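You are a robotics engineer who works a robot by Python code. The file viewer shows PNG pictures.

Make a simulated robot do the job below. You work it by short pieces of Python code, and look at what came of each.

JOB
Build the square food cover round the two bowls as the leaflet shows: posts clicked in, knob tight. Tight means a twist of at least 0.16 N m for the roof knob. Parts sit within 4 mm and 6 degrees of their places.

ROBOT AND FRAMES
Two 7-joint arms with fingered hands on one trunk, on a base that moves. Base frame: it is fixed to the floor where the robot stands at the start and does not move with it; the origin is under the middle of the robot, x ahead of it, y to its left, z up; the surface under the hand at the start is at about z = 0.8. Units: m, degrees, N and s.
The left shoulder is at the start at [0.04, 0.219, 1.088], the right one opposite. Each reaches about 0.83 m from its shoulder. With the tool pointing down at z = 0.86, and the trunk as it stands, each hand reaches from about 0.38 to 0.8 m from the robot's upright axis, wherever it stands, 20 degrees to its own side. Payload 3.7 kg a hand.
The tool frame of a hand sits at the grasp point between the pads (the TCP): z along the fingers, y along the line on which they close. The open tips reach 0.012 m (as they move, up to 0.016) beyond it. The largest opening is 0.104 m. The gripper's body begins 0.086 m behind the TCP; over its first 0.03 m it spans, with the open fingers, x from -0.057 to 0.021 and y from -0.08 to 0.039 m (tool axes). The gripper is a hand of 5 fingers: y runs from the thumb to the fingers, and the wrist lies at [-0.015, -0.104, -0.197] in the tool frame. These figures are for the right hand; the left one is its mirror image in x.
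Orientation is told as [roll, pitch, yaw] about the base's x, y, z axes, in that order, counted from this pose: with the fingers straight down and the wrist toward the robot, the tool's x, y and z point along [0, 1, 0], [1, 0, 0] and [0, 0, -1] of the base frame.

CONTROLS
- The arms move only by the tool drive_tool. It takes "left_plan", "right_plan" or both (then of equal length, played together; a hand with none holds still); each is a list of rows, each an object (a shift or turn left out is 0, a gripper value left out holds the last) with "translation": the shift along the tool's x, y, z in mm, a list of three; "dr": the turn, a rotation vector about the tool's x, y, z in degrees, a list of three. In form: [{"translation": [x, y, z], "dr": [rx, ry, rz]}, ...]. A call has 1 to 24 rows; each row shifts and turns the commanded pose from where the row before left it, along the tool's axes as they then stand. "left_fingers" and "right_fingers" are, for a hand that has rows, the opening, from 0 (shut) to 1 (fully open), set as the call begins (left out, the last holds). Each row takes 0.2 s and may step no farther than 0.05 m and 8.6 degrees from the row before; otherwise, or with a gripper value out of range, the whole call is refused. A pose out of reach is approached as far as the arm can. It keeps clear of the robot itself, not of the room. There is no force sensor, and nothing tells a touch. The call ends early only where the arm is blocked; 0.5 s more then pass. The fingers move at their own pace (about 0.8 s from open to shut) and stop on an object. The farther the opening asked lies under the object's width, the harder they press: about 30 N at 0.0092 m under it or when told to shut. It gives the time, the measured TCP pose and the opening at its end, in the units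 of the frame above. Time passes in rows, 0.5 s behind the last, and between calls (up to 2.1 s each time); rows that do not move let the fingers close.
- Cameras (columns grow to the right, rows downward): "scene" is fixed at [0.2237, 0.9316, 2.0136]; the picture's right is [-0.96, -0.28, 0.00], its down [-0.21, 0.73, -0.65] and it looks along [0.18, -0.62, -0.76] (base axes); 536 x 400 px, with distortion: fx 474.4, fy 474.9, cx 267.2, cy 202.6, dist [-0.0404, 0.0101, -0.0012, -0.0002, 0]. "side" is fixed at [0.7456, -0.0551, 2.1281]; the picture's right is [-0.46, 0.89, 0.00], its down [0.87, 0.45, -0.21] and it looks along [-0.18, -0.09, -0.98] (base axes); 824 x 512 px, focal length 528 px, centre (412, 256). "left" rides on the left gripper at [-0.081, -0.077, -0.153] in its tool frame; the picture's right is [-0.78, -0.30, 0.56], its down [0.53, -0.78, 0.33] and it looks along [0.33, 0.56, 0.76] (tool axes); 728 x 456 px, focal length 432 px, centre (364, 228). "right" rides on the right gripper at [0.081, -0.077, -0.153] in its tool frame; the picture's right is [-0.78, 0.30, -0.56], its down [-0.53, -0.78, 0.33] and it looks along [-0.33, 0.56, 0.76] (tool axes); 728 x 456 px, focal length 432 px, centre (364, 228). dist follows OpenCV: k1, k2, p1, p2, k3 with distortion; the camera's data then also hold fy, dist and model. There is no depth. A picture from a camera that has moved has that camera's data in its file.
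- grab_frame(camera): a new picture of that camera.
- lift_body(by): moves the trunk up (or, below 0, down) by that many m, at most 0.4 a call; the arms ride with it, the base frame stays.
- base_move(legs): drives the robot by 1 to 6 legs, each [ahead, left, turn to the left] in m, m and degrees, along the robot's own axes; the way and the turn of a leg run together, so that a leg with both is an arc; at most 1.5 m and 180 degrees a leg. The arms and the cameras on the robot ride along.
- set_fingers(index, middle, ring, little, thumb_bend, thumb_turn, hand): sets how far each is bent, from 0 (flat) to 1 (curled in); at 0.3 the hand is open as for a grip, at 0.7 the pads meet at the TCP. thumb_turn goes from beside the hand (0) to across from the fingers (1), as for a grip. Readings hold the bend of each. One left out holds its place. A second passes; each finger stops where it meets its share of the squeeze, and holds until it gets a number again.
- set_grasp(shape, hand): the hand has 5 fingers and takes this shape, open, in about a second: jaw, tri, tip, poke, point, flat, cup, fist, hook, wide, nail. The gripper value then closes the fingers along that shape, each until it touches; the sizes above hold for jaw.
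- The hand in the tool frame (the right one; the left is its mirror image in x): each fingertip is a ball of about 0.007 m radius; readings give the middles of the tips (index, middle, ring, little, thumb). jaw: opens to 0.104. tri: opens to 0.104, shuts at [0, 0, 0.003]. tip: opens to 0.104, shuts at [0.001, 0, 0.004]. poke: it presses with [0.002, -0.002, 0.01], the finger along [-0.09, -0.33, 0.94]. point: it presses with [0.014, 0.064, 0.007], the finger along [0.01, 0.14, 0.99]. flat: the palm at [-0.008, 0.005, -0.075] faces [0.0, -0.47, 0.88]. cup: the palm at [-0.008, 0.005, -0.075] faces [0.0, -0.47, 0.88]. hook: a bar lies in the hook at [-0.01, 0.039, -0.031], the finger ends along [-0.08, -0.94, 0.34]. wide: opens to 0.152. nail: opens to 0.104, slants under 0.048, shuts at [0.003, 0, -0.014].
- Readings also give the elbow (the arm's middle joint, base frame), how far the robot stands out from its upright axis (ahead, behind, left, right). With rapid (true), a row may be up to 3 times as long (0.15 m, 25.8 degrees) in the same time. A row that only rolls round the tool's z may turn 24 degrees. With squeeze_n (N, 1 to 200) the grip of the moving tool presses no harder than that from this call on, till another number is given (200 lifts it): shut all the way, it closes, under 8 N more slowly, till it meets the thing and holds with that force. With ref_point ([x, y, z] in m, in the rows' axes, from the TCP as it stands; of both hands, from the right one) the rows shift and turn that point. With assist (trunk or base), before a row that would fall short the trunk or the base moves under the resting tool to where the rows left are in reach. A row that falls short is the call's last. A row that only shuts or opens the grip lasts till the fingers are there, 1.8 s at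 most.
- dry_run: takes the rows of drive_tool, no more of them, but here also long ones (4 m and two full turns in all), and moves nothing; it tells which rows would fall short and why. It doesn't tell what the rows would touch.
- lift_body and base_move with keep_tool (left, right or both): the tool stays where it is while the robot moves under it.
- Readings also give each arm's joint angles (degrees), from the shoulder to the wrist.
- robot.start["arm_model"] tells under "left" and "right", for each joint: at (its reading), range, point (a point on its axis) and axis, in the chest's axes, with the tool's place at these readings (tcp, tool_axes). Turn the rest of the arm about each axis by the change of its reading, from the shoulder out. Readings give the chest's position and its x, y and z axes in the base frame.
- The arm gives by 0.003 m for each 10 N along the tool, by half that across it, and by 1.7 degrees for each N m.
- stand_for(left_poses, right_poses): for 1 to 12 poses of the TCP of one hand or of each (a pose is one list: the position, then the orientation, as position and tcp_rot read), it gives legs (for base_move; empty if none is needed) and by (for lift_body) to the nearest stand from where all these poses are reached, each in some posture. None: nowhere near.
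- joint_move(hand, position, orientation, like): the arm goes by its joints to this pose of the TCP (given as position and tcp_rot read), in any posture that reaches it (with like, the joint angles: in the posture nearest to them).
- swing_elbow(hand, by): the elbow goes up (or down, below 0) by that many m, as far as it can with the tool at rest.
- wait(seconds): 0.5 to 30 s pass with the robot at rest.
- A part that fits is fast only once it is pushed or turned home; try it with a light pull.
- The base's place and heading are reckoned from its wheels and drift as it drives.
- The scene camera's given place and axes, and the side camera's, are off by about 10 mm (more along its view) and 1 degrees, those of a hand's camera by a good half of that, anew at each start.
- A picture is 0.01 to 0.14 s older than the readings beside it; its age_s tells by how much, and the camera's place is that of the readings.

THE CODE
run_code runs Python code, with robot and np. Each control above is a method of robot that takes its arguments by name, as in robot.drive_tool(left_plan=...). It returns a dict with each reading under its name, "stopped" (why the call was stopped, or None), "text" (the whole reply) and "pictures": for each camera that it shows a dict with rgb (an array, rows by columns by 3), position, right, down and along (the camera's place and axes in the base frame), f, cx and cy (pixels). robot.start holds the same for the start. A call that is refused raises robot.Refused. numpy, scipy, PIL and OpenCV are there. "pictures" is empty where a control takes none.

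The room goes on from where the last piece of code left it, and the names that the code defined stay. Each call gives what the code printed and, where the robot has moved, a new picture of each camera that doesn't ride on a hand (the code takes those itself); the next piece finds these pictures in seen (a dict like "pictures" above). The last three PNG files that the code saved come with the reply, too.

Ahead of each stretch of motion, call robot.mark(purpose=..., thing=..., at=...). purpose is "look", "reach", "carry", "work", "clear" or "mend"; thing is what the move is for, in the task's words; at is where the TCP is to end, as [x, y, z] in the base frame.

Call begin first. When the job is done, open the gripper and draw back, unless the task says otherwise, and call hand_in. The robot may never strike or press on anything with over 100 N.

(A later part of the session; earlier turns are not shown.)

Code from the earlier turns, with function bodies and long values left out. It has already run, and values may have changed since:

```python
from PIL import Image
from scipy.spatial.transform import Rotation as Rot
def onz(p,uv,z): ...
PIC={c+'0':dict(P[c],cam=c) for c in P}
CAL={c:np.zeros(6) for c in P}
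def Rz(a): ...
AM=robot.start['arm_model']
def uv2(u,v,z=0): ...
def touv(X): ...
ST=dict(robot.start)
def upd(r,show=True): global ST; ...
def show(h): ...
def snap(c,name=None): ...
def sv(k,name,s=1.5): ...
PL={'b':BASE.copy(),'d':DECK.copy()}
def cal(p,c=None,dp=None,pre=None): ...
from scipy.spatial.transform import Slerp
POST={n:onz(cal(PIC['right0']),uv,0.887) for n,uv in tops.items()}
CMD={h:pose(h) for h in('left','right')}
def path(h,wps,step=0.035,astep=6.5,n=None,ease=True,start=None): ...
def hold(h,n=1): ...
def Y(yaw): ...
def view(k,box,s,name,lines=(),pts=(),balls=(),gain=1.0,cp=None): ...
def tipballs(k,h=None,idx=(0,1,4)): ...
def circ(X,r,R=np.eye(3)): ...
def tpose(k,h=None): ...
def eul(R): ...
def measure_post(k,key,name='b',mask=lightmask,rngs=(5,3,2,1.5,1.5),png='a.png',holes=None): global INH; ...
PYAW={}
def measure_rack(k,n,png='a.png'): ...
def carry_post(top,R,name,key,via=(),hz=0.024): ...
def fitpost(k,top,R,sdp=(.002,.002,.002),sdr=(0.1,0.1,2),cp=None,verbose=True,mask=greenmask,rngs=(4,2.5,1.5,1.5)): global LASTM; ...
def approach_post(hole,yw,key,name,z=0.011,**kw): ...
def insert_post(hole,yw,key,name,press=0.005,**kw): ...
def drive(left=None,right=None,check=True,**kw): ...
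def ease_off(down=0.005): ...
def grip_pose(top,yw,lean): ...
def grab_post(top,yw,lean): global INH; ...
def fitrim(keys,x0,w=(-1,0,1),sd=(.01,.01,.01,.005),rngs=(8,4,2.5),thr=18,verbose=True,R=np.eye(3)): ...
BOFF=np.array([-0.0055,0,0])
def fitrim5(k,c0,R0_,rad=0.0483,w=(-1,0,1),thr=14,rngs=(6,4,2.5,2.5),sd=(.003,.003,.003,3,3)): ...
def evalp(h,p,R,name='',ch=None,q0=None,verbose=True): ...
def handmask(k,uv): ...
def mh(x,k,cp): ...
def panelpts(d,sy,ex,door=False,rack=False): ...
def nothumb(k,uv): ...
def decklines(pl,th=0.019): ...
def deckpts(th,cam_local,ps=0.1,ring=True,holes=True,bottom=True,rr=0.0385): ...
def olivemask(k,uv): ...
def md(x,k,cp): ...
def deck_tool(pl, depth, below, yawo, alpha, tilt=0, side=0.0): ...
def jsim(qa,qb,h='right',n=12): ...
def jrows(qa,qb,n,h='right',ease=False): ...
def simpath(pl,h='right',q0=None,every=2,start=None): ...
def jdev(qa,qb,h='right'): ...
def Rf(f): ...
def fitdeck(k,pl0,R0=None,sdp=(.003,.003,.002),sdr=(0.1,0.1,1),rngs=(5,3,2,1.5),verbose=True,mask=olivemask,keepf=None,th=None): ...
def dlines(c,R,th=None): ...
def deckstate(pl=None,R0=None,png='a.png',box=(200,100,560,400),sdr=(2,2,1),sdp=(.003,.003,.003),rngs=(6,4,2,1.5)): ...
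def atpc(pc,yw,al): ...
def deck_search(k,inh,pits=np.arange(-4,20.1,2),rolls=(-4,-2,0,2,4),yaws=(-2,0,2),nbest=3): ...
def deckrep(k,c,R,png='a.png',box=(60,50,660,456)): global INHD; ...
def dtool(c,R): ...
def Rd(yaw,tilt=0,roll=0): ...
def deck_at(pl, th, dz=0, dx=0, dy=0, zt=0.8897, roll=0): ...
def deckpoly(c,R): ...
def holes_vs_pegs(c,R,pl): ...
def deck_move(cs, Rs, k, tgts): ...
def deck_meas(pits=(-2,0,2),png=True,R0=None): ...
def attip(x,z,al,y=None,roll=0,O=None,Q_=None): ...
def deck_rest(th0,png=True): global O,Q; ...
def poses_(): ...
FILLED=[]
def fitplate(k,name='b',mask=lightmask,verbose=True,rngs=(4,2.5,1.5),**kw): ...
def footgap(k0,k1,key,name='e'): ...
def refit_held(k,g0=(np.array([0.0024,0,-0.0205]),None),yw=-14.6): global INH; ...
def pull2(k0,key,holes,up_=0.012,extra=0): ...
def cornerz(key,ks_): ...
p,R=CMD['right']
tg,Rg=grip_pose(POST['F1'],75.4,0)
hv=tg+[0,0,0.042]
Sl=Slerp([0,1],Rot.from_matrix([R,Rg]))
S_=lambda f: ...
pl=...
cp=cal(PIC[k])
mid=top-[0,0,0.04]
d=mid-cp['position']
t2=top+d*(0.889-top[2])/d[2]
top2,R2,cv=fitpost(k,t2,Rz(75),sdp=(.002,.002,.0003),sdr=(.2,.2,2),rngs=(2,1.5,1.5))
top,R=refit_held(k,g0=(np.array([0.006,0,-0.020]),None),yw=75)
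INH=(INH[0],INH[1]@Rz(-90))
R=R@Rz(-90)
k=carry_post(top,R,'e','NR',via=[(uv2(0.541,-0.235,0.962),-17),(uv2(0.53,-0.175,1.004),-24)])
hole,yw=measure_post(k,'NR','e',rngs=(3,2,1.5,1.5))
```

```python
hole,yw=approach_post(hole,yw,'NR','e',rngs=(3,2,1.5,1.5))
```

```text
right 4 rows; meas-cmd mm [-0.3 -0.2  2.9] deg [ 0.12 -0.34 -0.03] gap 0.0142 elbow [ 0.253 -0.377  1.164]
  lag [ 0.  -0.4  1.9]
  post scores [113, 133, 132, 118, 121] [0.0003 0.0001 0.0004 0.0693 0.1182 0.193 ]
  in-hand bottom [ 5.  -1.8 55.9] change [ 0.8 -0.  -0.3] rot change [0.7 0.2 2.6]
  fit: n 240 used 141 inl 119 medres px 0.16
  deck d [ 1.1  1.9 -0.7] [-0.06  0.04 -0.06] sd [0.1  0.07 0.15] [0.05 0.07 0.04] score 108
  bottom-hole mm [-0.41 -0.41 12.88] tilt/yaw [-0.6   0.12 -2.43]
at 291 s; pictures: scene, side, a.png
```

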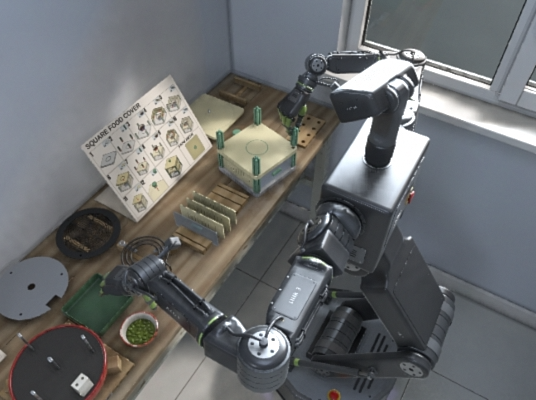

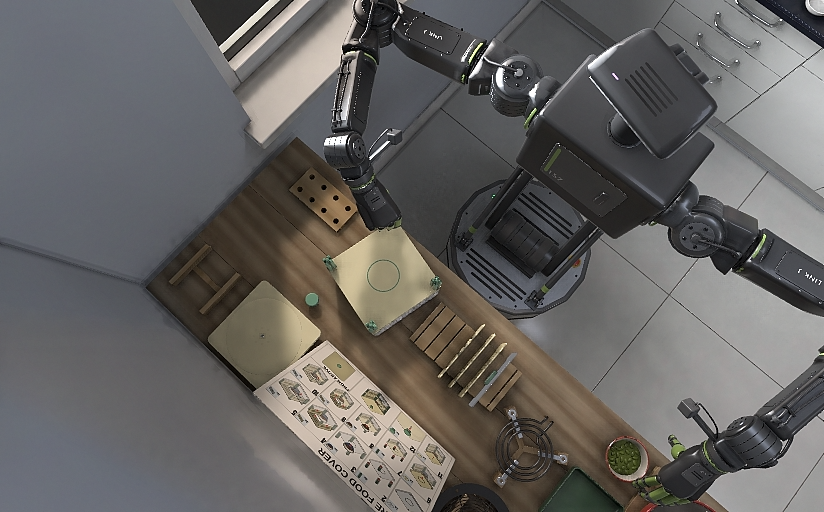

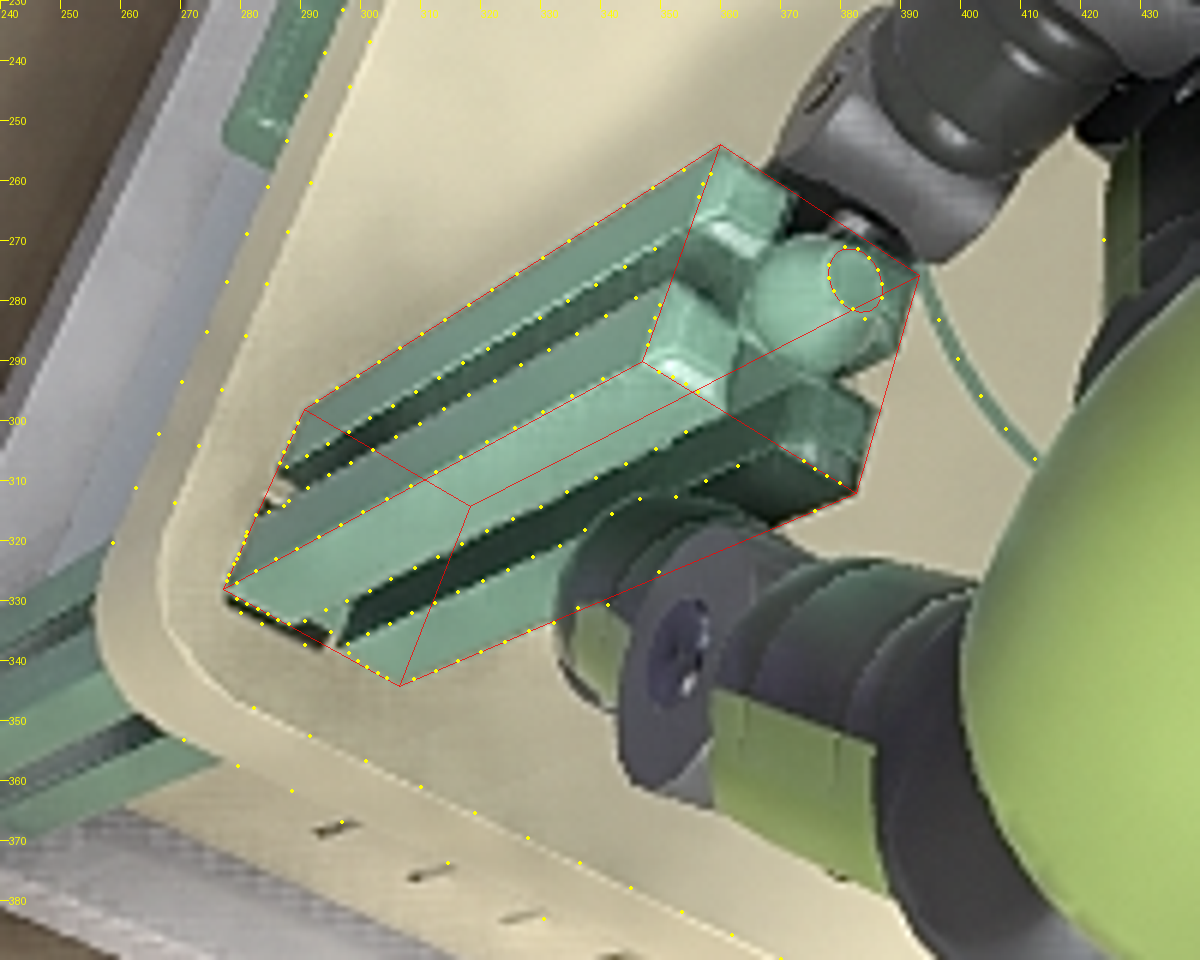

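```python
k0=insert_post(hole,yw,'NR','e',press=0.008,holes=(),rngs=(3,2,1.5,1.5)); show('right')
```

```text
right 6 rows; meas-cmd mm [0.1 0.4 4.4] deg [ 0.15 -0.33 -0.43] gap 0.0144 elbow [ 0.258 -0.379  1.161]
  lag [0.4 0.3 5.9]
  post scores [112, 127, 127, 115, 115] [0.0003 0.0002 0.0004 0.0768 0.1225 0.1942]
  in-hand bottom [ 5.3 -2.5 54.1] change [ 0.3 -0.6 -1.9] rot change [ 0.8  0.5 -0. ]
  fit: n 213 used 127 inl 114 medres px 0.15
  deck d [0.5 1.4 0.4] [-0.06  0.05 -0.24] sd [0.11 0.09 0.15] [0.04 0.08 0.04] score 101
  bottom-hole mm [ 0.85  0.17 -1.45] tilt/yaw [-0.5   0.31 -0.25]
right t 292.0 pos [ 0.4765 -0.2412  0.9572] uv [ 0.5217 -0.1142  0.9572] rpy [1.4, -3.6, 61.6] gap 0.0144 
   q [80.0, 81.2, -83.2, 114.1, 119.0, -60.5, -51.3] elbow uv [ 0.2583 -0.3786  1.1611] chest z 1.1682
   bend [0.65, 1.0, 1.0, 1.0, 0.64, 1.0] tips [[1.2, 13.5, 4.0], [-9.1, -2.5, -58.1], [-24.3, -4.2, -65.5], [-36.9, -5.1, -69.9], [1.1, -14.2, 2.0]]
at 292 s; pictures: scene, side, a.png
```

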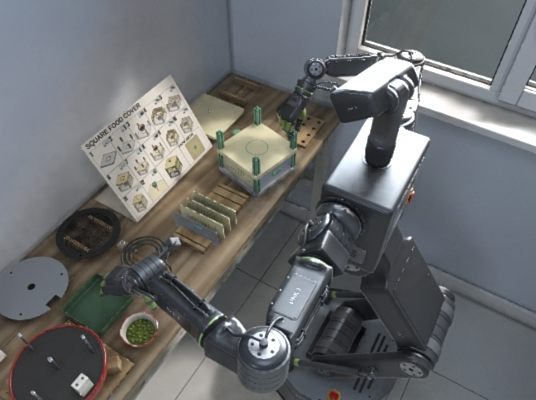

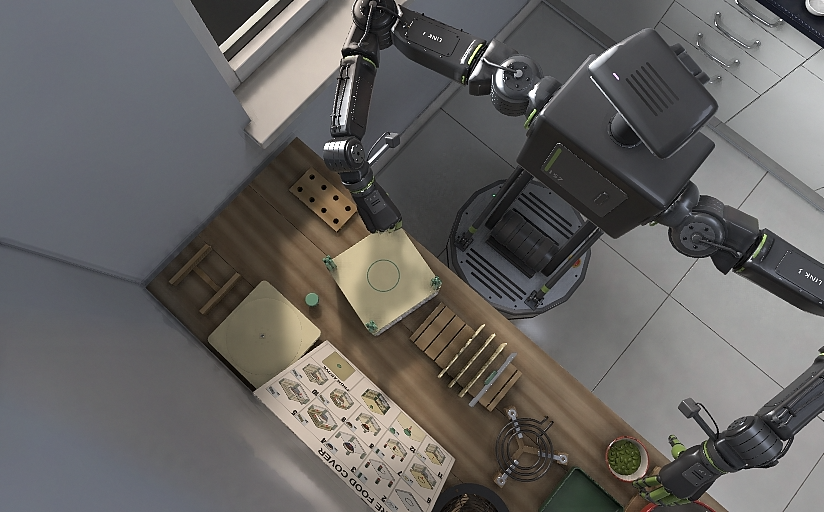

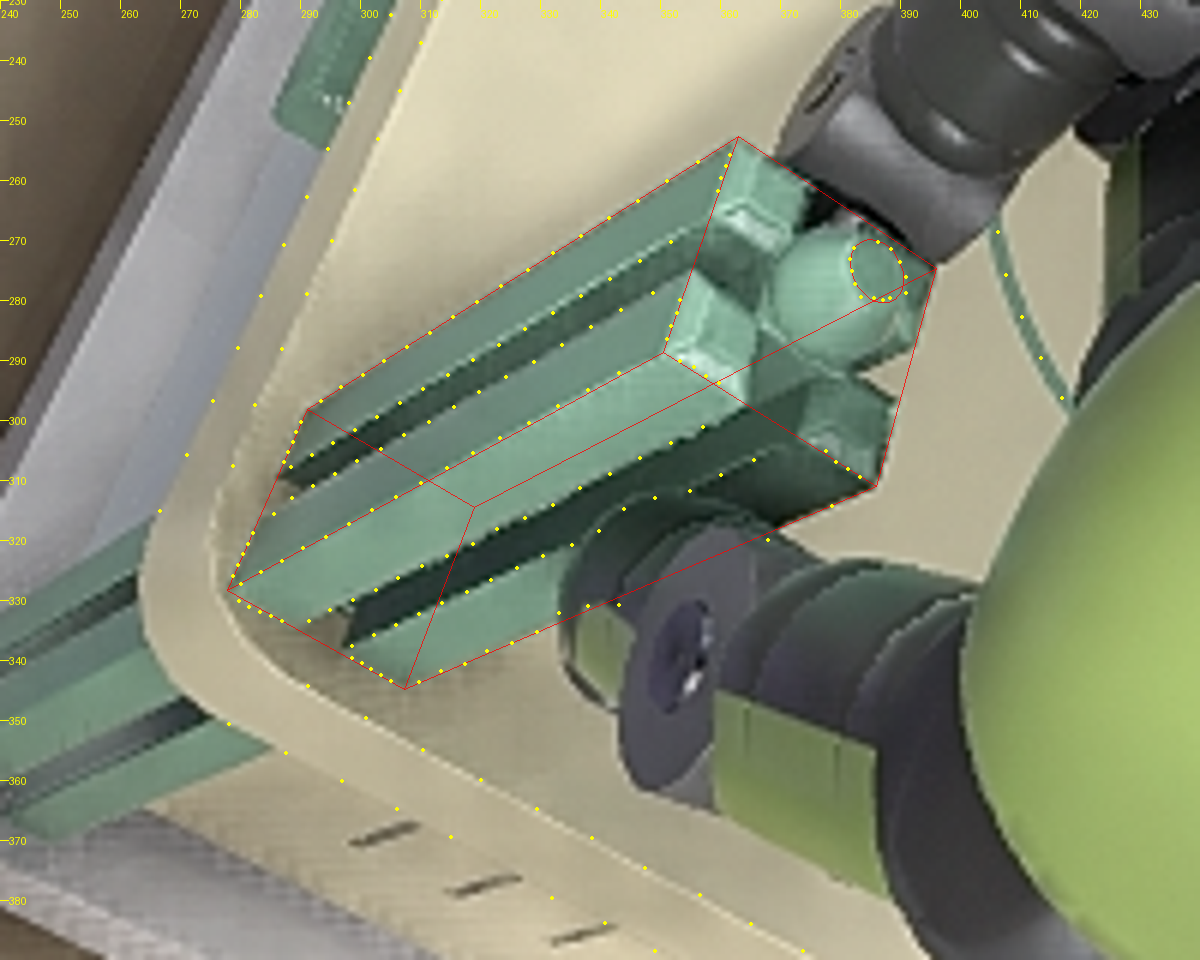

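```python
k1=pull2(k0,'NR',(),up_=0.0112); cornerz('NR',(k0,k1))
o=Image.new('RGB',(1410,700)); box=(170,260,330,420); o.paste(view(k0,box,4.3,None,gain=1.2),(0,0)); o.paste(view(k1,box,4.3,None,gain=1.2),(710,0)); o.save('a.png')
```

```text
right 3 rows; meas-cmd mm [-1.6  0.5 -1. ] deg [ 0.21  0.2  -0.3 ] gap 0.0143 elbow [ 0.26  -0.378  1.162]
  hand rose mm [-0.8 -0.3  6.9] lag [-0.4  0.   1.5]
  apparent gap, side, post z, plate shift: before (0.09, -0.19, 904.9, array([-0.47,  0.29, -0.28]), array([0.5, 1.4])) after (1.43, -0.17, 909.7, array([-1.13,  0.66, -0.44]), array([-0.3,  1.4]))
right201 [[np.float64(0.72), 26, np.float64(-0.12), 17, np.float64(0.68), 8], [np.float64(0.09), 7, np.float64(0.32), 26, np.float64(0.01), 10]]
right202 [[np.float64(1.94), 28, np.float64(0.55), 15, np.float64(0.9), 10], [np.float64(0.27), 7, np.float64(1.33), 27, np.float64(0.49), 17]]
right201 [ 0.4704 -0.2375  0.9066] [ -0.12   0.08 -29.11]
right202 [ 0.4692 -0.2382  0.9117] [ -0.81   0.56 -28.93]
at 293 s; pictures: scene, side, b.png, a.png
```

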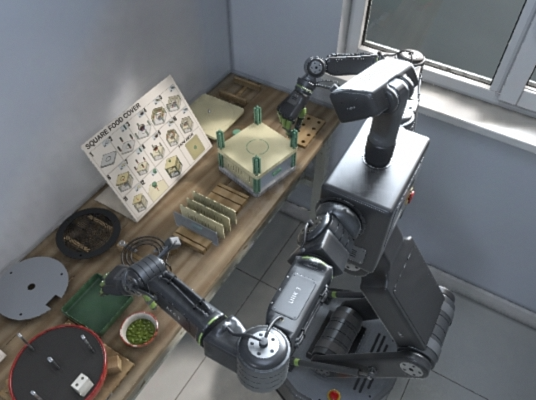

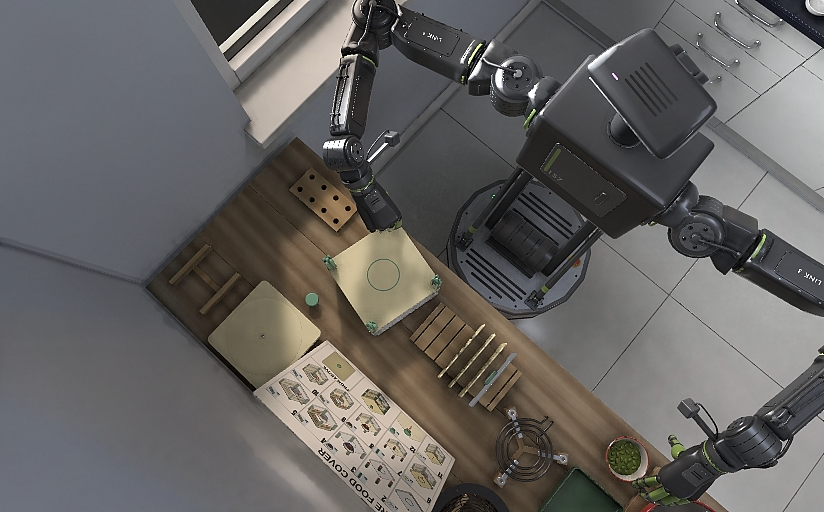

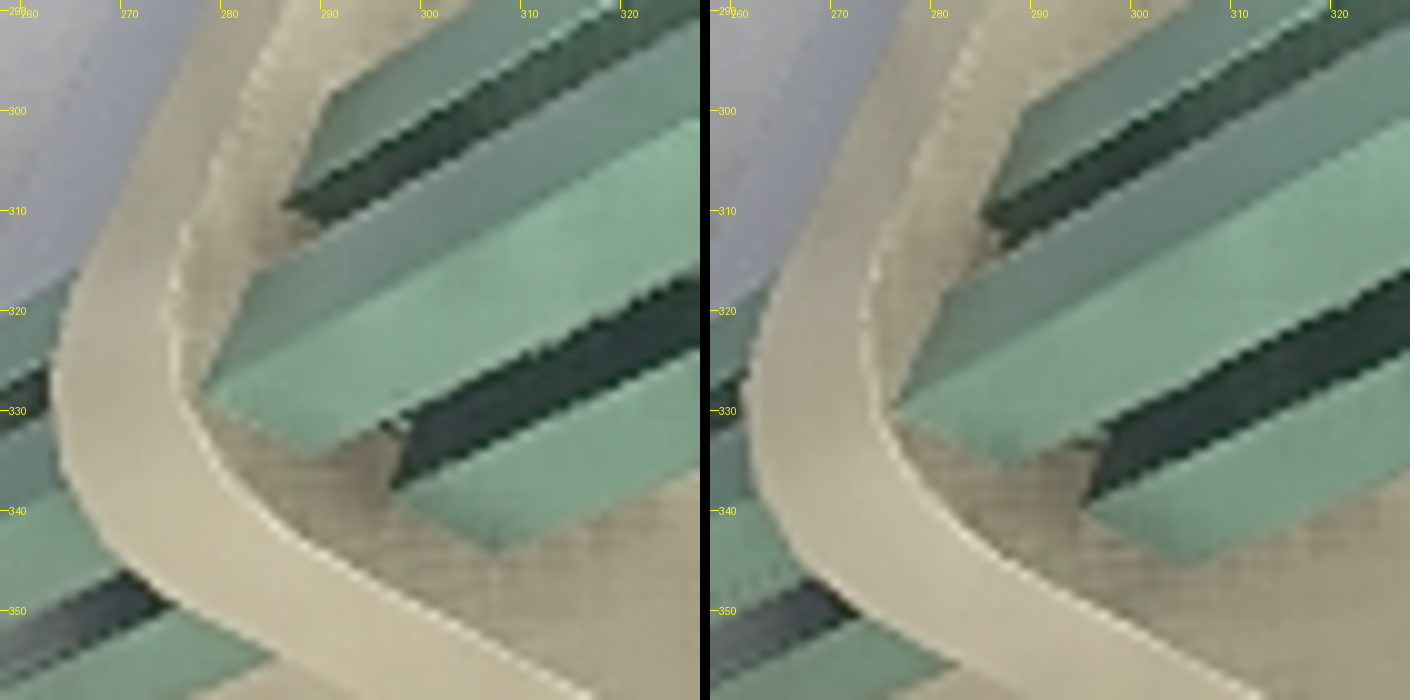

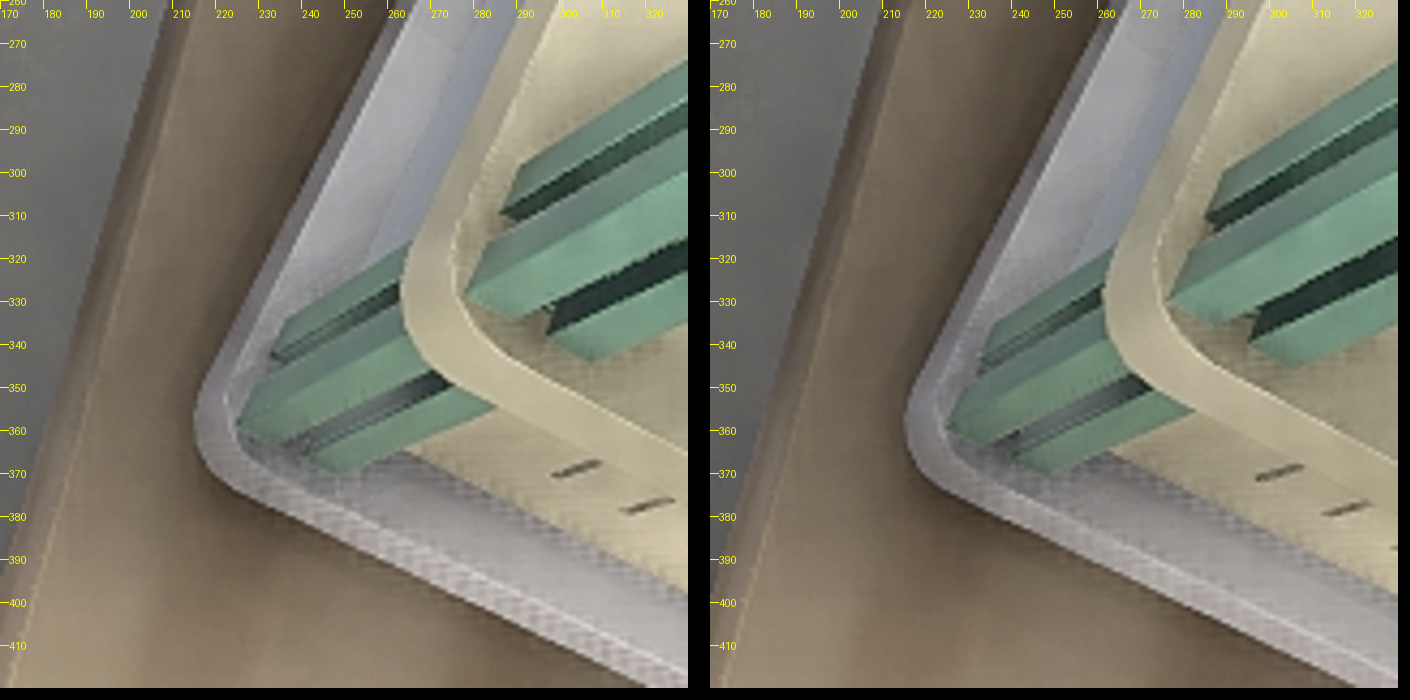

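```python
FILLED.append('NR'); ease_off(0.0052)
print(BOFF,CAL)
kl=snap('left'); ks=snap('side'); sv(kl,'a.png',1.8); view(ks,(570,400,700,510),9,'b.png'); show('left')
```

```text
right 2 rows; meas-cmd mm [-0.4 -0.2  0.9] deg [ 0.12  0.02 -0.41] gap 0.0143 elbow [ 0.26  -0.38   1.157]
right 1 rows; meas-cmd mm [0.7 1.1 0.2] deg [ 0.03  0.07 -0.41] gap 0.0176 elbow [ 0.26  -0.38   1.157]
  tips [[  1.3  15.1   4.7]
 [  0.4 -16.8   2.6]]
[-0.0055  0.      0.    ] {'scene': array([-0.0033, -0.0002,  0.0045, -0.0009,  0.0059,  0.0038]), 'side': array([ 0.001 , -0.0032,  0.0023, -0.0049,  0.0043,  0.0084]), 'left': array([-0.0008,  0.    , -0.0007, -0.0087,  0.0035, -0.0016]), 'right': array([-0.0007,  0.0024, -0.0037, -0.0004,  0.0014, -0.0011])}
left t 294.3 pos [0.6927 0.4737 1.0009] uv [0.552  0.632  1.0009] rpy [0.0, 0.2, -13.9] gap 0.1037 
   q [42.4, 102.1, -44.2, 110.4, 88.6, -49.9, 15.5] elbow uv [0.1564 0.6845 1.2169] chest z 1.1672
   bend [0.3, 0.3, 0.3, 0.3, 0.3, 0.97] tips [[-5.6, 57.9, 2.9], [11.9, 59.4, 3.9], [27.4, 59.1, 0.5], [43.3, 57.7, -18.5], [0.1, -58.9, 1.5]]
at 294 s; pictures: scene, side, a.png, b.png
```

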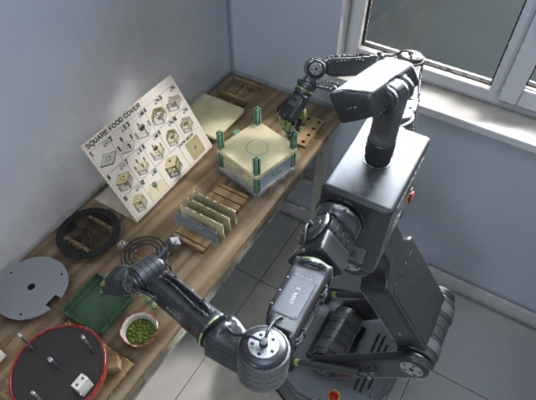

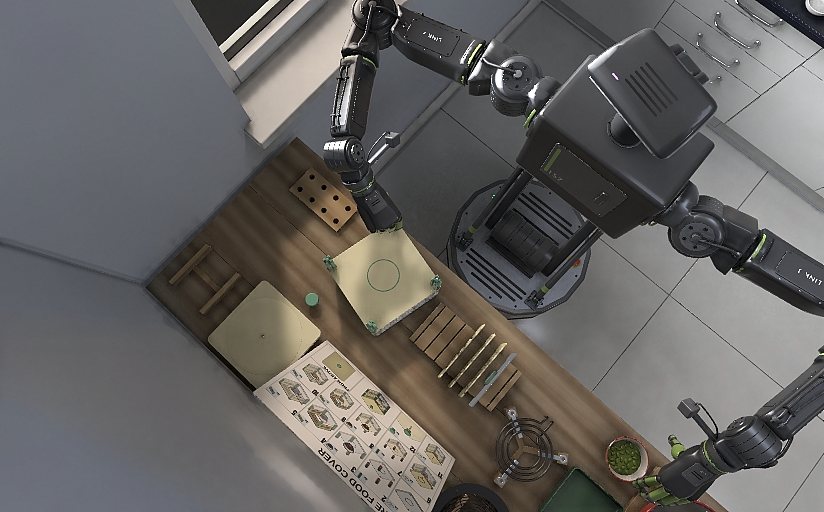

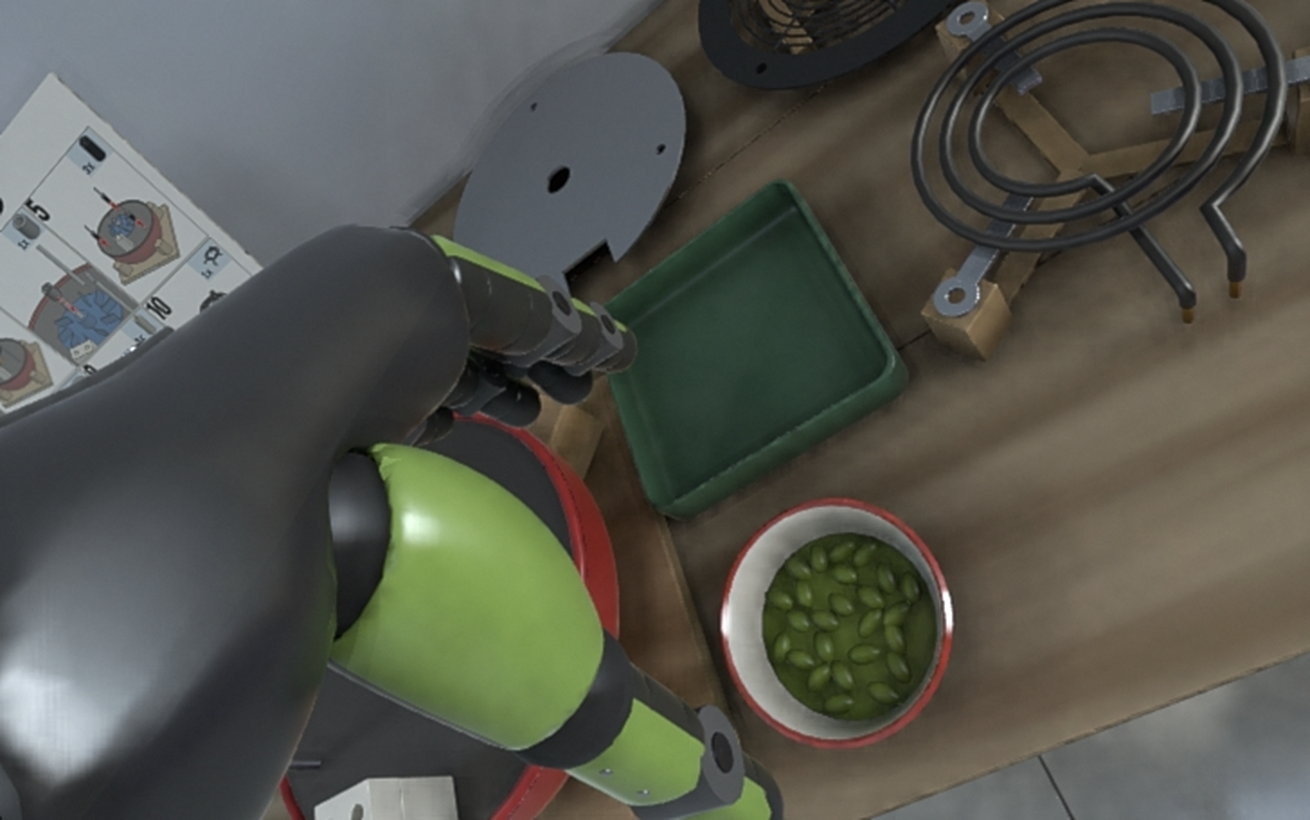

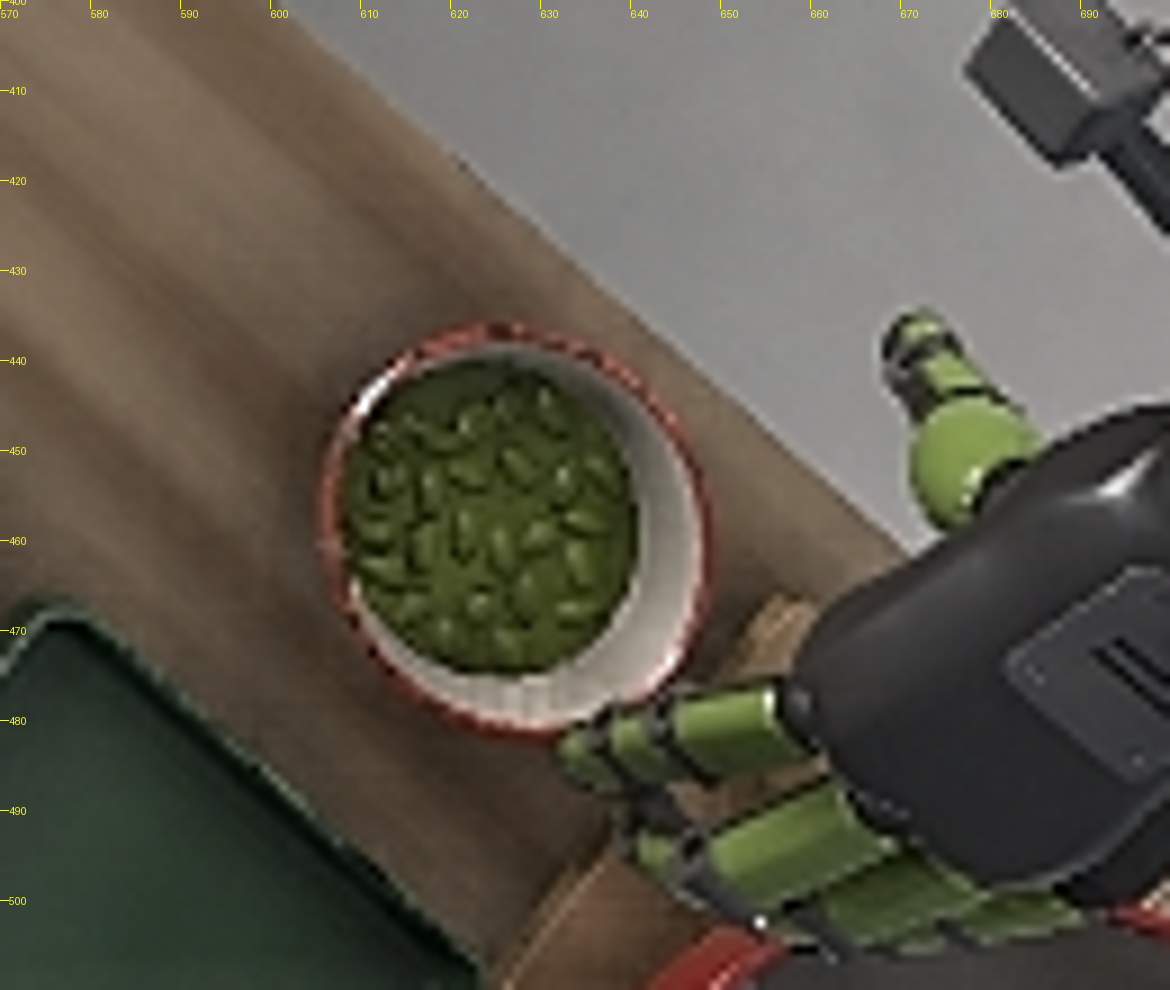

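```python
kc=snap('scene'); W=(1,-0.5,-0.5)
x0=np.r_[onz(cal(PIC[ks]),np.array([627.3,459.]),0.844),0.0483]; print(touv(x0[:3]))
xs=fitrim([ks],x0,w=W,sd=(.01,.01,.0001,.005),rngs=(4,2.5)); print(touv(xs[:3]))
xl=fitrim([kl],xs,w=W,sd=(.01,.01,.0001,.005),rngs=(10,4,2.5)); print(touv(xl[:3]))
xa=fitrim([ks,kl,kc],xs,w=W,rngs=(6,4,2.5)); print(touv(xa[:3]))
cl=cal(PIC[kl]); cs_=cal(PIC[ks])
for nm,a in {'tray near R':(905,378),'tray near L':(668,516),'tray far R':(780,182)}.items():
    print(nm,[touv(onz(cl,np.array(a)/1.8,z)).round(3) for z in (0.804,0.825,0.835)])
print('tray corner side',[touv(onz(cs_,np.array([576.,467.5]),z)).round(3) for z in (0.804,0.825,0.835)])
print('board edge',[touv(onz(cl,np.array(a)/1.8,0.815)).round(3) for a in ((665,530),(722,700))])
print('pot rim',[touv(onz(cl,np.array(a)/1.8,z)).round(3) for a in ((575,560),) for z in (0.86,0.88,0.9)],[touv(onz(cs_,np.array([650.,504.]),z)).round(3) for z in (0.86,0.88,0.9)])
view(kl,(380,250,560,430),6,'a.png',lines=[circ(xa[:3],xa[3]),(circ(xl[:3],xl[3]),(0,255,255,200))])
view(kc,(0,230,230,400),5.5,'b.png',lines=[circ(xa[:3],xa[3])])
```

```text
[0.564  0.6467 0.844 ]
rim [0.7073 0.4854 0.844  0.0486] med res 0.0837252703158751 [73]
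[0.5632 0.6471 0.844 ]
rim [0.7083 0.4858 0.844  0.0482] med res 0.12772261430576368 [76]
[0.5641 0.6477 0.844 ]
rim [0.7083 0.4859 0.8435 0.0483] med res 0.3134644400754583 [75, 76, 80]
[0.5641 0.6477 0.8435]
tray near R [array([0.66 , 0.575, 0.804]), array([0.649, 0.574, 0.825]), array([0.644, 0.573, 0.835])]
tray near L [array([0.663, 0.72 , 0.804]), array([0.652, 0.71 , 0.825]), array([0.647, 0.705, 0.835])]
tray far R [array([0.814, 0.578, 0.804]), array([0.794, 0.576, 0.825]), array([0.784, 0.575, 0.835])]
tray corner side [array([0.654, 0.583, 0.804]), array([0.655, 0.576, 0.825]), array([0.656, 0.572, 0.835])]
board edge [array([0.651, 0.719, 0.815]), array([0.56 , 0.72 , 0.815])]
pot rim [array([0.639, 0.749, 0.86 ]), array([0.628, 0.735, 0.88 ]), array([0.617, 0.722, 0.9  ])] [array([0.609, 0.735, 0.86 ]), array([0.611, 0.726, 0.88 ]), array([0.613, 0.716, 0.9  ])]
at 294 s; pictures: a.png, b.png
```

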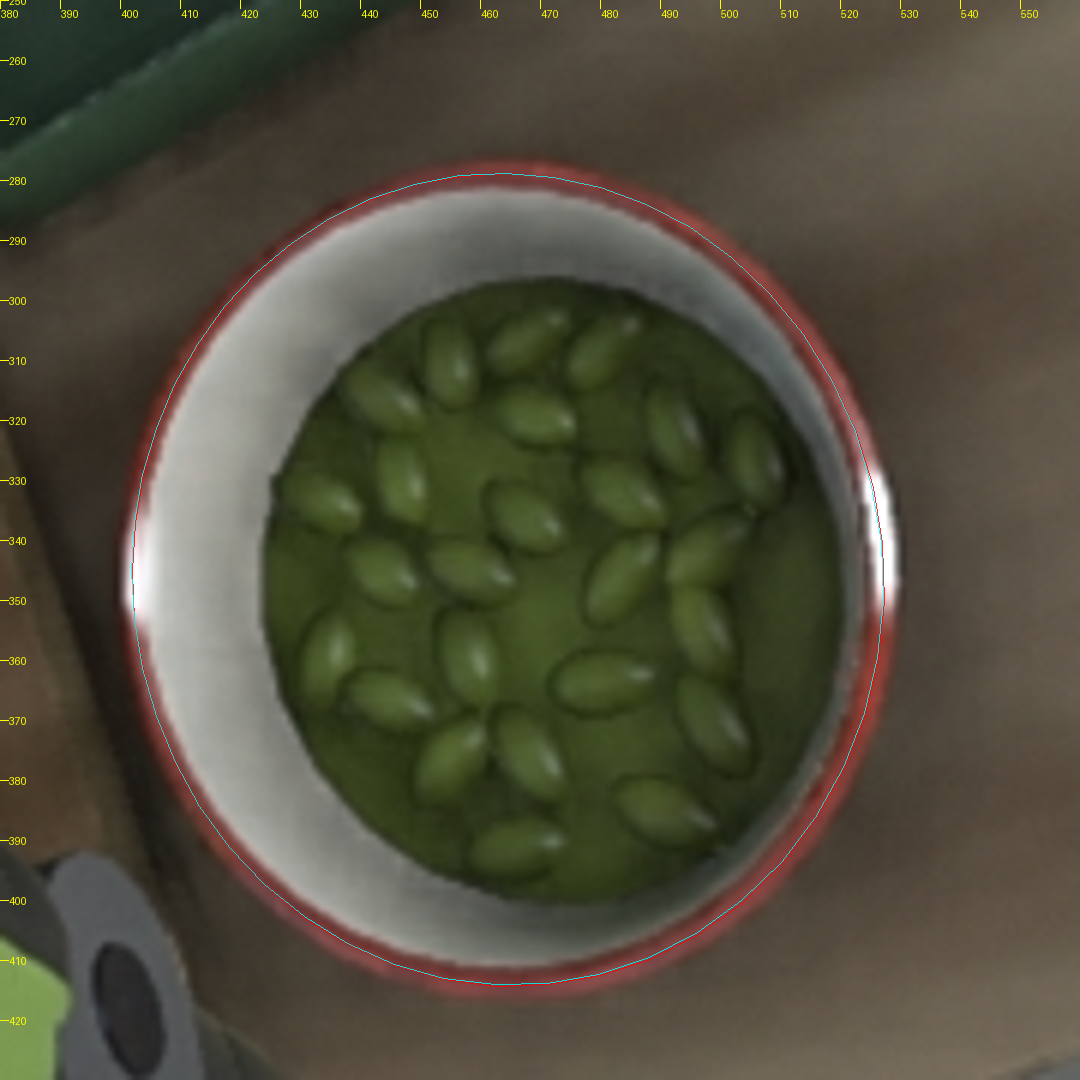

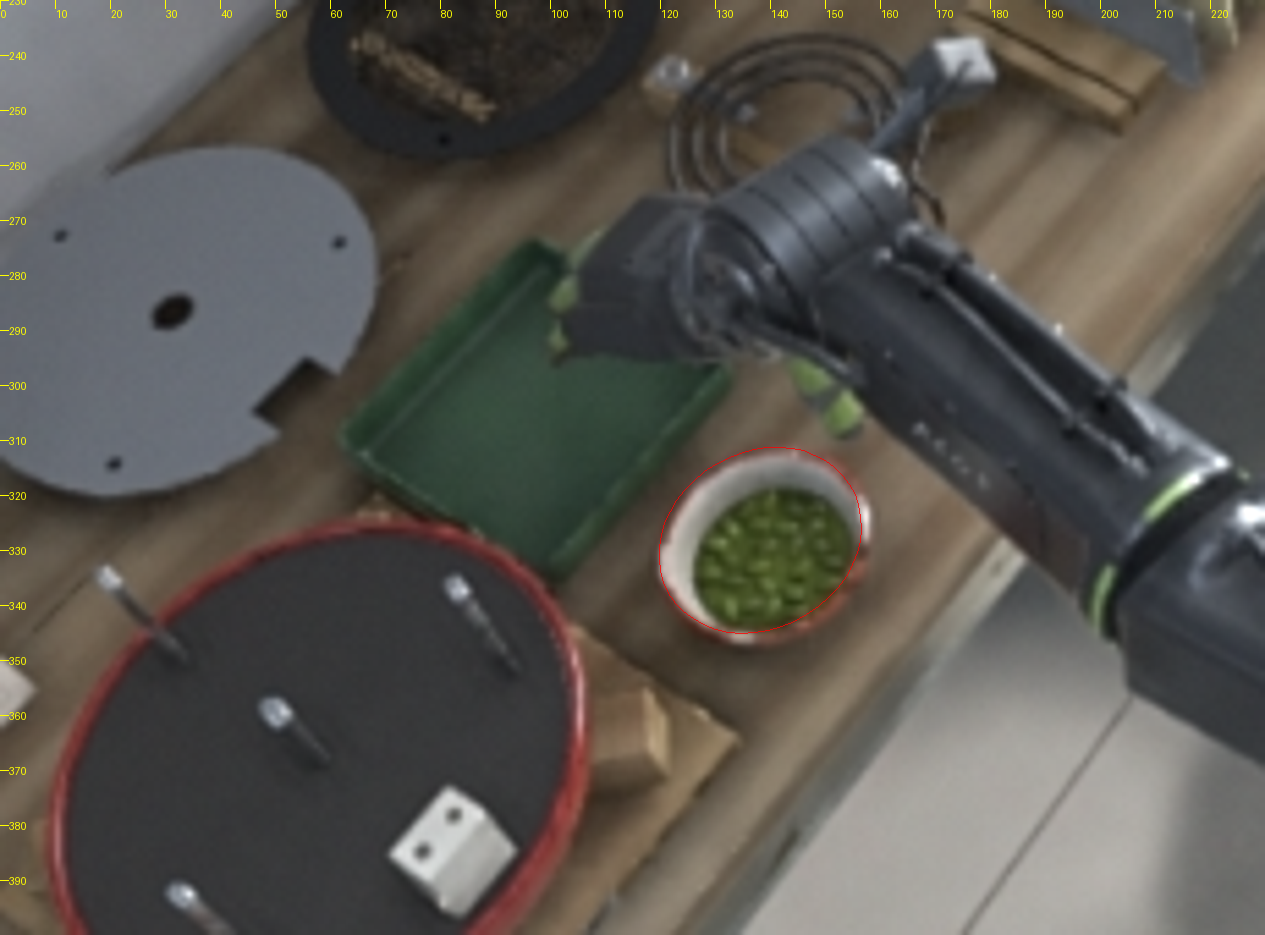

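```python
for kk in [f'right{i}' for i in range(68,80)]:
    if kk in PIC: s=PIC[kk]['st']; print(kk,s['right_shape'],s['right_position'],s['right_tcp_rot'],s['right_finger_gap'],(np.array(s['right_fingertips'])*1000).round().astype(int).tolist())
print(np.array(AM['left']['range']).round(0).tolist())
ql=np.array(ST['left_joint angles'])
for yw in (-30,-45,-60): evalp('left',np.r_[xa[:2],0.837],Y(yw),f'bowl {yw}',q0=ql)
for yw in (-29,-50,-74,-95,-119):
    evalp('left',np.r_[PL['e'][:2],0.939],Y(yw),f'deck {yw}',q0=ql); evalp('left',np.r_[PL['e'][:2],1.035],Y(yw),f'deck up {yw}',q0=ql)
```

```text
right69 wide [0.5636, -0.4746, 0.8946] [0.2, -0.2, -50.0] 0.1261 [[6, 69, -4], [-11, 70, -3], [-28, 71, -6], [-43, 67, -27], [1, -71, -4]]
right70 wide [0.563, -0.4753, 0.8321] [-0.2, 0.1, -50.0] 0.1262 [[6, 69, -4], [-11, 70, -3], [-28, 71, -6], [-43, 67, -27], [1, -71, -4]]
right71 wide [0.5626, -0.4741, 0.8336] [-0.2, 0.2, -50.0] 0.094 [[6, 48, 4], [-11, 49, 4], [-27, 47, 0], [-43, 44, -12], [0, -58, 2]]
right72 wide [0.5631, -0.4735, 0.8625] [-0.2, 0.1, -50.0] 0.0932 [[7, 48, 4], [-11, 49, 4], [-27, 47, 0], [-43, 43, -13], [0, -58, 2]]
right73 wide [0.5915, -0.2017, 0.8622] [-1.1, 1.2, -28.7] 0.0891 [[6, 49, 3], [-11, 49, 4], [-27, 46, 0], [-43, 43, -13], [0, -58, 3]]
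right74 wide [0.5947, -0.2004, 0.8506] [-1.4, 2.2, -28.9] 0.0928 [[6, 49, 3], [-11, 49, 4], [-27, 46, 0], [-43, 43, -13], [0, -57, 2]]
right76 wide [0.5947, -0.2004, 0.8506] [-1.4, 2.2, -28.9] 0.0928 [[6, 49, 3], [-11, 49, 4], [-27, 46, 0], [-43, 43, -13], [0, -57, 2]]
right78 wide [0.5925, -0.2, 0.8492] [-1.5, 2.3, -28.8] 0.1213 [[7, 64, -1], [-12, 63, 1], [-28, 60, -3], [-43, 56, -18], [0, -67, -3]]
[[-66.0, 170.0], [-23.0, 147.0], [-147.0, 147.0], [2.0, 144.0], [-164.0, 164.0], [-115.0, 115.0], [-172.0, 172.0]]
left  bowl -30   e=  0.0 margin   50 (J4) [ 31  90 -56  94 101 -30 -20] elbow [0.2  0.69 1.16] wrist [0.47 0.69 1.03]
left  bowl -45   e=  0.0 margin   47 (J5) [ 28  86 -50  87 117 -40 -49] elbow [0.21 0.69 1.14] wrist [0.48 0.71 1.03]
left  bowl -60   e=  0.0 margin   45 (J5) [ 27  81 -42  79 119 -55 -67] elbow [0.22 0.68 1.12] wrist [0.5  0.73 1.03]
left  deck -29   e=  0.0 margin    9 (J2) [ 85 -14 -90  73  49 -79  76] elbow [0.49 0.28 1.14] wrist [ 0.52 -0.01  1.14]
left  deck up -29 e=  0.0 margin    9 (J2) [101 -14 -90  72  65 -79  74] elbow [0.48 0.28 1.22] wrist [ 0.52 -0.01  1.23]
left  deck -50   e=  0.0 margin   15 (J2) [ 85  -8 -90  76  55 -66  55] elbow [0.49 0.31 1.14] wrist [0.54 0.02 1.14]
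left  deck up -50 e=  0.0 margin   15 (J2) [100  -8 -90  75  71 -67  53] elbow [0.49 0.31 1.22] wrist [0.54 0.02 1.23]
left  deck -74   e=  0.0 margin   18 (J2) [ 85  -5 -90  72  72 -54  22] elbow [0.5  0.33 1.14] wrist [0.58 0.05 1.14]
left  deck up -74 e=  0.0 margin   18 (J2) [ 99  -5 -90  71  87 -57  20] elbow [0.49 0.33 1.22] wrist [0.58 0.05 1.23]
left  deck -95   e=  0.0 margin   17 (J2) [ 86  -6 -90  63  95 -52 -14] elbow [0.5  0.32 1.14] wrist [0.62 0.05 1.14]
left  deck up -95 e=  0.0 margin   16 (J2) [ 98  -7 -90  62 106 -57 -14] elbow [0.49 0.32 1.21] wrist [0.62 0.05 1.23]
left  deck -119  e=  0.1 margin    9 (J2) [ 86 -14 -90  44 116 -64 -55] elbow [0.49 0.28 1.15] wrist [0.66 0.05 1.14]
left  deck up -119 e=  0.1 margin    9 (J2) [ 98 -14 -90  42 125 -70 -52] elbow [0.48 0.28 1.21] wrist [0.66 0.05 1.23]
at 294 s; pictures: none, as the robot has not moved
```

```python
BOFFL=np.array([0.0055,0,0]); BOWL=xa[:3].copy()
Rg=Y(-45); tg=np.r_[BOWL[:2],0.8328]-Rg@BOFFL
robot.mark(purpose='reach',thing='red bowl',at=list(tg))
r=upd(robot.set_grasp(shape='wide',hand='left')); CMD['left']=tpose(snap('left'))
pL=path('left',[(0.5*(CMD['left'][0]+tg)+[0,0,0.025],Y(-33)),(tg+[0,0,0.055],Rg)],step=0.03,astep=6,n=7)
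p,R=CMD['right']; pR=path('right',[(np.r_[p[:2],0.999],R)],n=2,ease=False); pR+=path('right',[(uv2(0.53,-0.15,1.012),Y(63)),(uv2(0.555,-0.235,1.02),Y(68))],start=pR[-1],n=5)
drive(left=pL,right=pR,lf=0.83); show('left')
kl=snap('left'); xl=fitrim([kl],np.r_[BOWL,0.0483],w=W,sd=(.01,.01,.002,.0001),rngs=(10,4,2.5)); p,Rt=tpose(kl); print('bowl in tool',Rt.T@(xl[:3]-p)*1000)
view(kl,(150,100,650,456),2.6,'a.png',lines=[circ(xl[:3],xl[3])],balls=tipballs(kl,idx=(0,1,2,3,4)),gain=1.3)
```

```text
left 7 rows; meas-cmd mm [ 0.8  2.1 -0.2] deg [ 0.07 -0.21 -0.1 ] gap 0.1256 elbow [0.196 0.69  1.167]
right 7 rows; meas-cmd mm [-2.2 -0.3  0.3] deg [ 0.09 -0.04 -0.1 ] gap 0.0198 elbow [ 0.27  -0.375  1.167]
left t 297.7 pos [0.7052 0.4841 0.8876] uv [0.5615 0.6452 0.8876] rpy [0.2, -0.1, -45.1] gap 0.1256 
   q [40.3, 91.2, -56.5, 91.1, 117.1, -43.9, -45.5] elbow uv [0.1958 0.6902 1.1672] chest z 1.1672
   bend [0.24, 0.24, 0.23, 0.19, 0.0, 1.0] tips [[-5.4, 69.8, -4.1], [11.0, 70.7, -1.7], [28.0, 71.7, -5.3], [42.8, 65.0, -25.1], [0.0, -70.3, -3.7]]
rim [0.7076 0.4869 0.8424 0.0483] med res 0.24312872141413377 [79]
bowl in tool [ 3.513  -0.8449 45.776 ]
at 298 s; pictures: scene, side, a.png
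```

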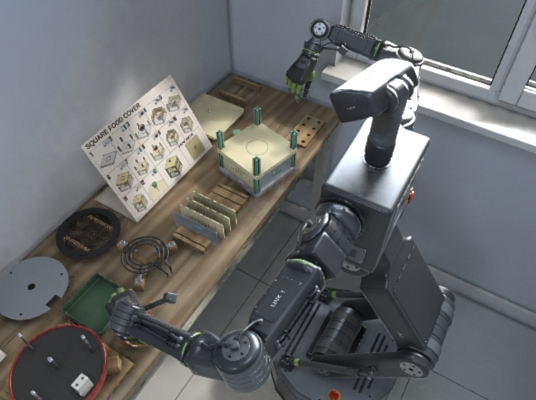

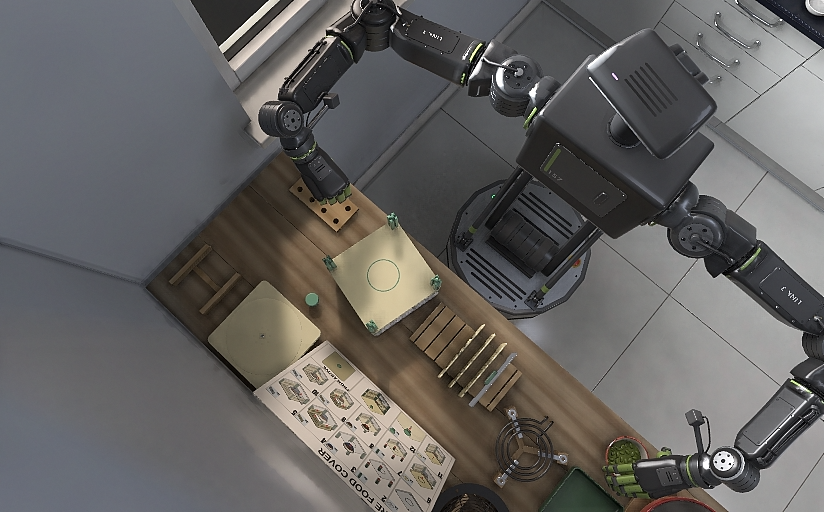

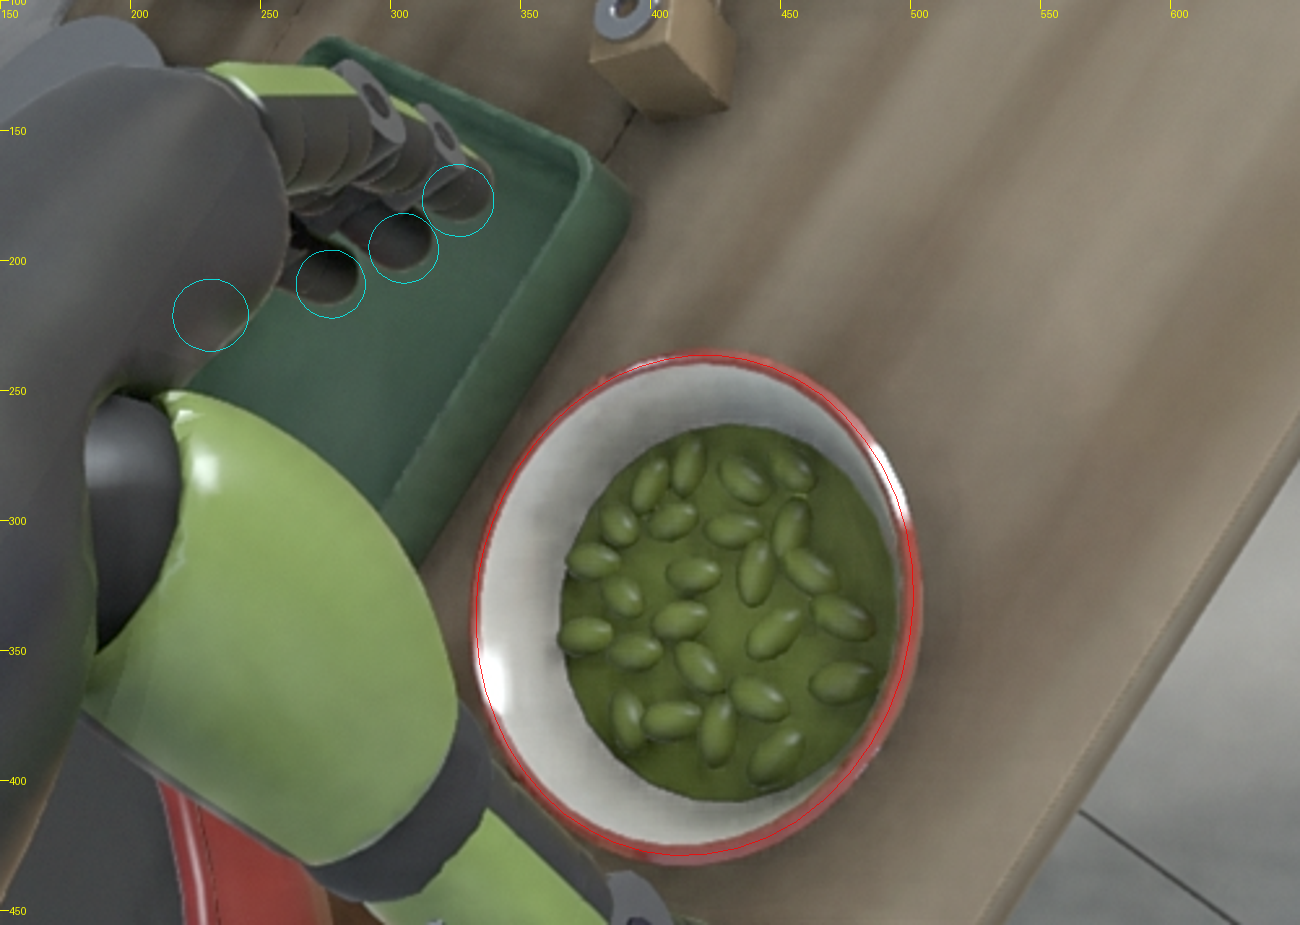

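```python
CMD['left']=(p,Rt); Rg=Y(-45); tg=xl[:3]-Rg@np.array([0.0055,-0.002,-0.0108])
drive(left=path('left',[(tg+[0,0,0.03],Rg),(tg,Rg)],n=5))
kl=snap('left'); xl=fitrim([kl],xl,w=W,sd=(.01,.01,.002,.0001),rngs=(8,4,2.5)); p,Rt=tpose(kl); print('bowl in tool',Rt.T@(xl[:3]-p)*1000)
assert np.linalg.norm(xl[:2]-BOWL[:2])<0.004
drive(left=hold('left',3),lf=0.55,squeeze_n=14); show('left')
kl=snap('left'); p,Rt=tpose(kl); cb,Rb=fitrim5(kl,xl[:3],np.eye(3),w=W); print('bowl in tool',Rt.T@(cb-p)*1000,eul(Rb))
view(kl,(150,100,650,456),2.6,'a.png',lines=[circ(cb,0.0483,Rb)],balls=tipballs(kl,idx=(0,1,2,3,4)),gain=1.3)
```

```text
left 5 rows; meas-cmd mm [ 1.   0.5 -0.3] deg [ 0.07 -0.07  0.4 ] gap 0.1256 elbow [0.207 0.686 1.15 ]
rim [0.7081 0.4857 0.8415 0.0483] med res 0.2308890857032099 [47]
bowl in tool [  3.8052  -2.0995 -10.1111]
left 3 rows; meas-cmd mm [ 1.  -0.6  1.8] deg [ 0.07 -0.07  0.4 ] gap 0.0917 elbow [0.212 0.685 1.147]
left t 300.7 pos [0.7061 0.481  0.8334] uv [0.5632 0.6425 0.8334] rpy [0.1, 0.0, -44.6] gap 0.0917 
   q [36.3, 86.9, -59.4, 87.5, 118.0, -37.7, -49.5] elbow uv [0.2122 0.6854 1.147 ] chest z 1.1672
   bend [0.36, 0.38, 0.4, 0.43, 0.33, 0.98] tips [[-6.2, 50.3, 5.2], [10.1, 49.3, 3.3], [28.2, 47.0, 0.2], [42.7, 46.4, -14.2], [0.5, -56.7, 1.8]]
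  rim5 n 73 med 0.3 sd [0.0001 0.0001 0.0002 0.2931 0.1851]
bowl in tool [  4.5238  -1.5466 -11.1079] [-0.23  0.23 -0.  ]
at 301 s; pictures: scene, side, a.png
```

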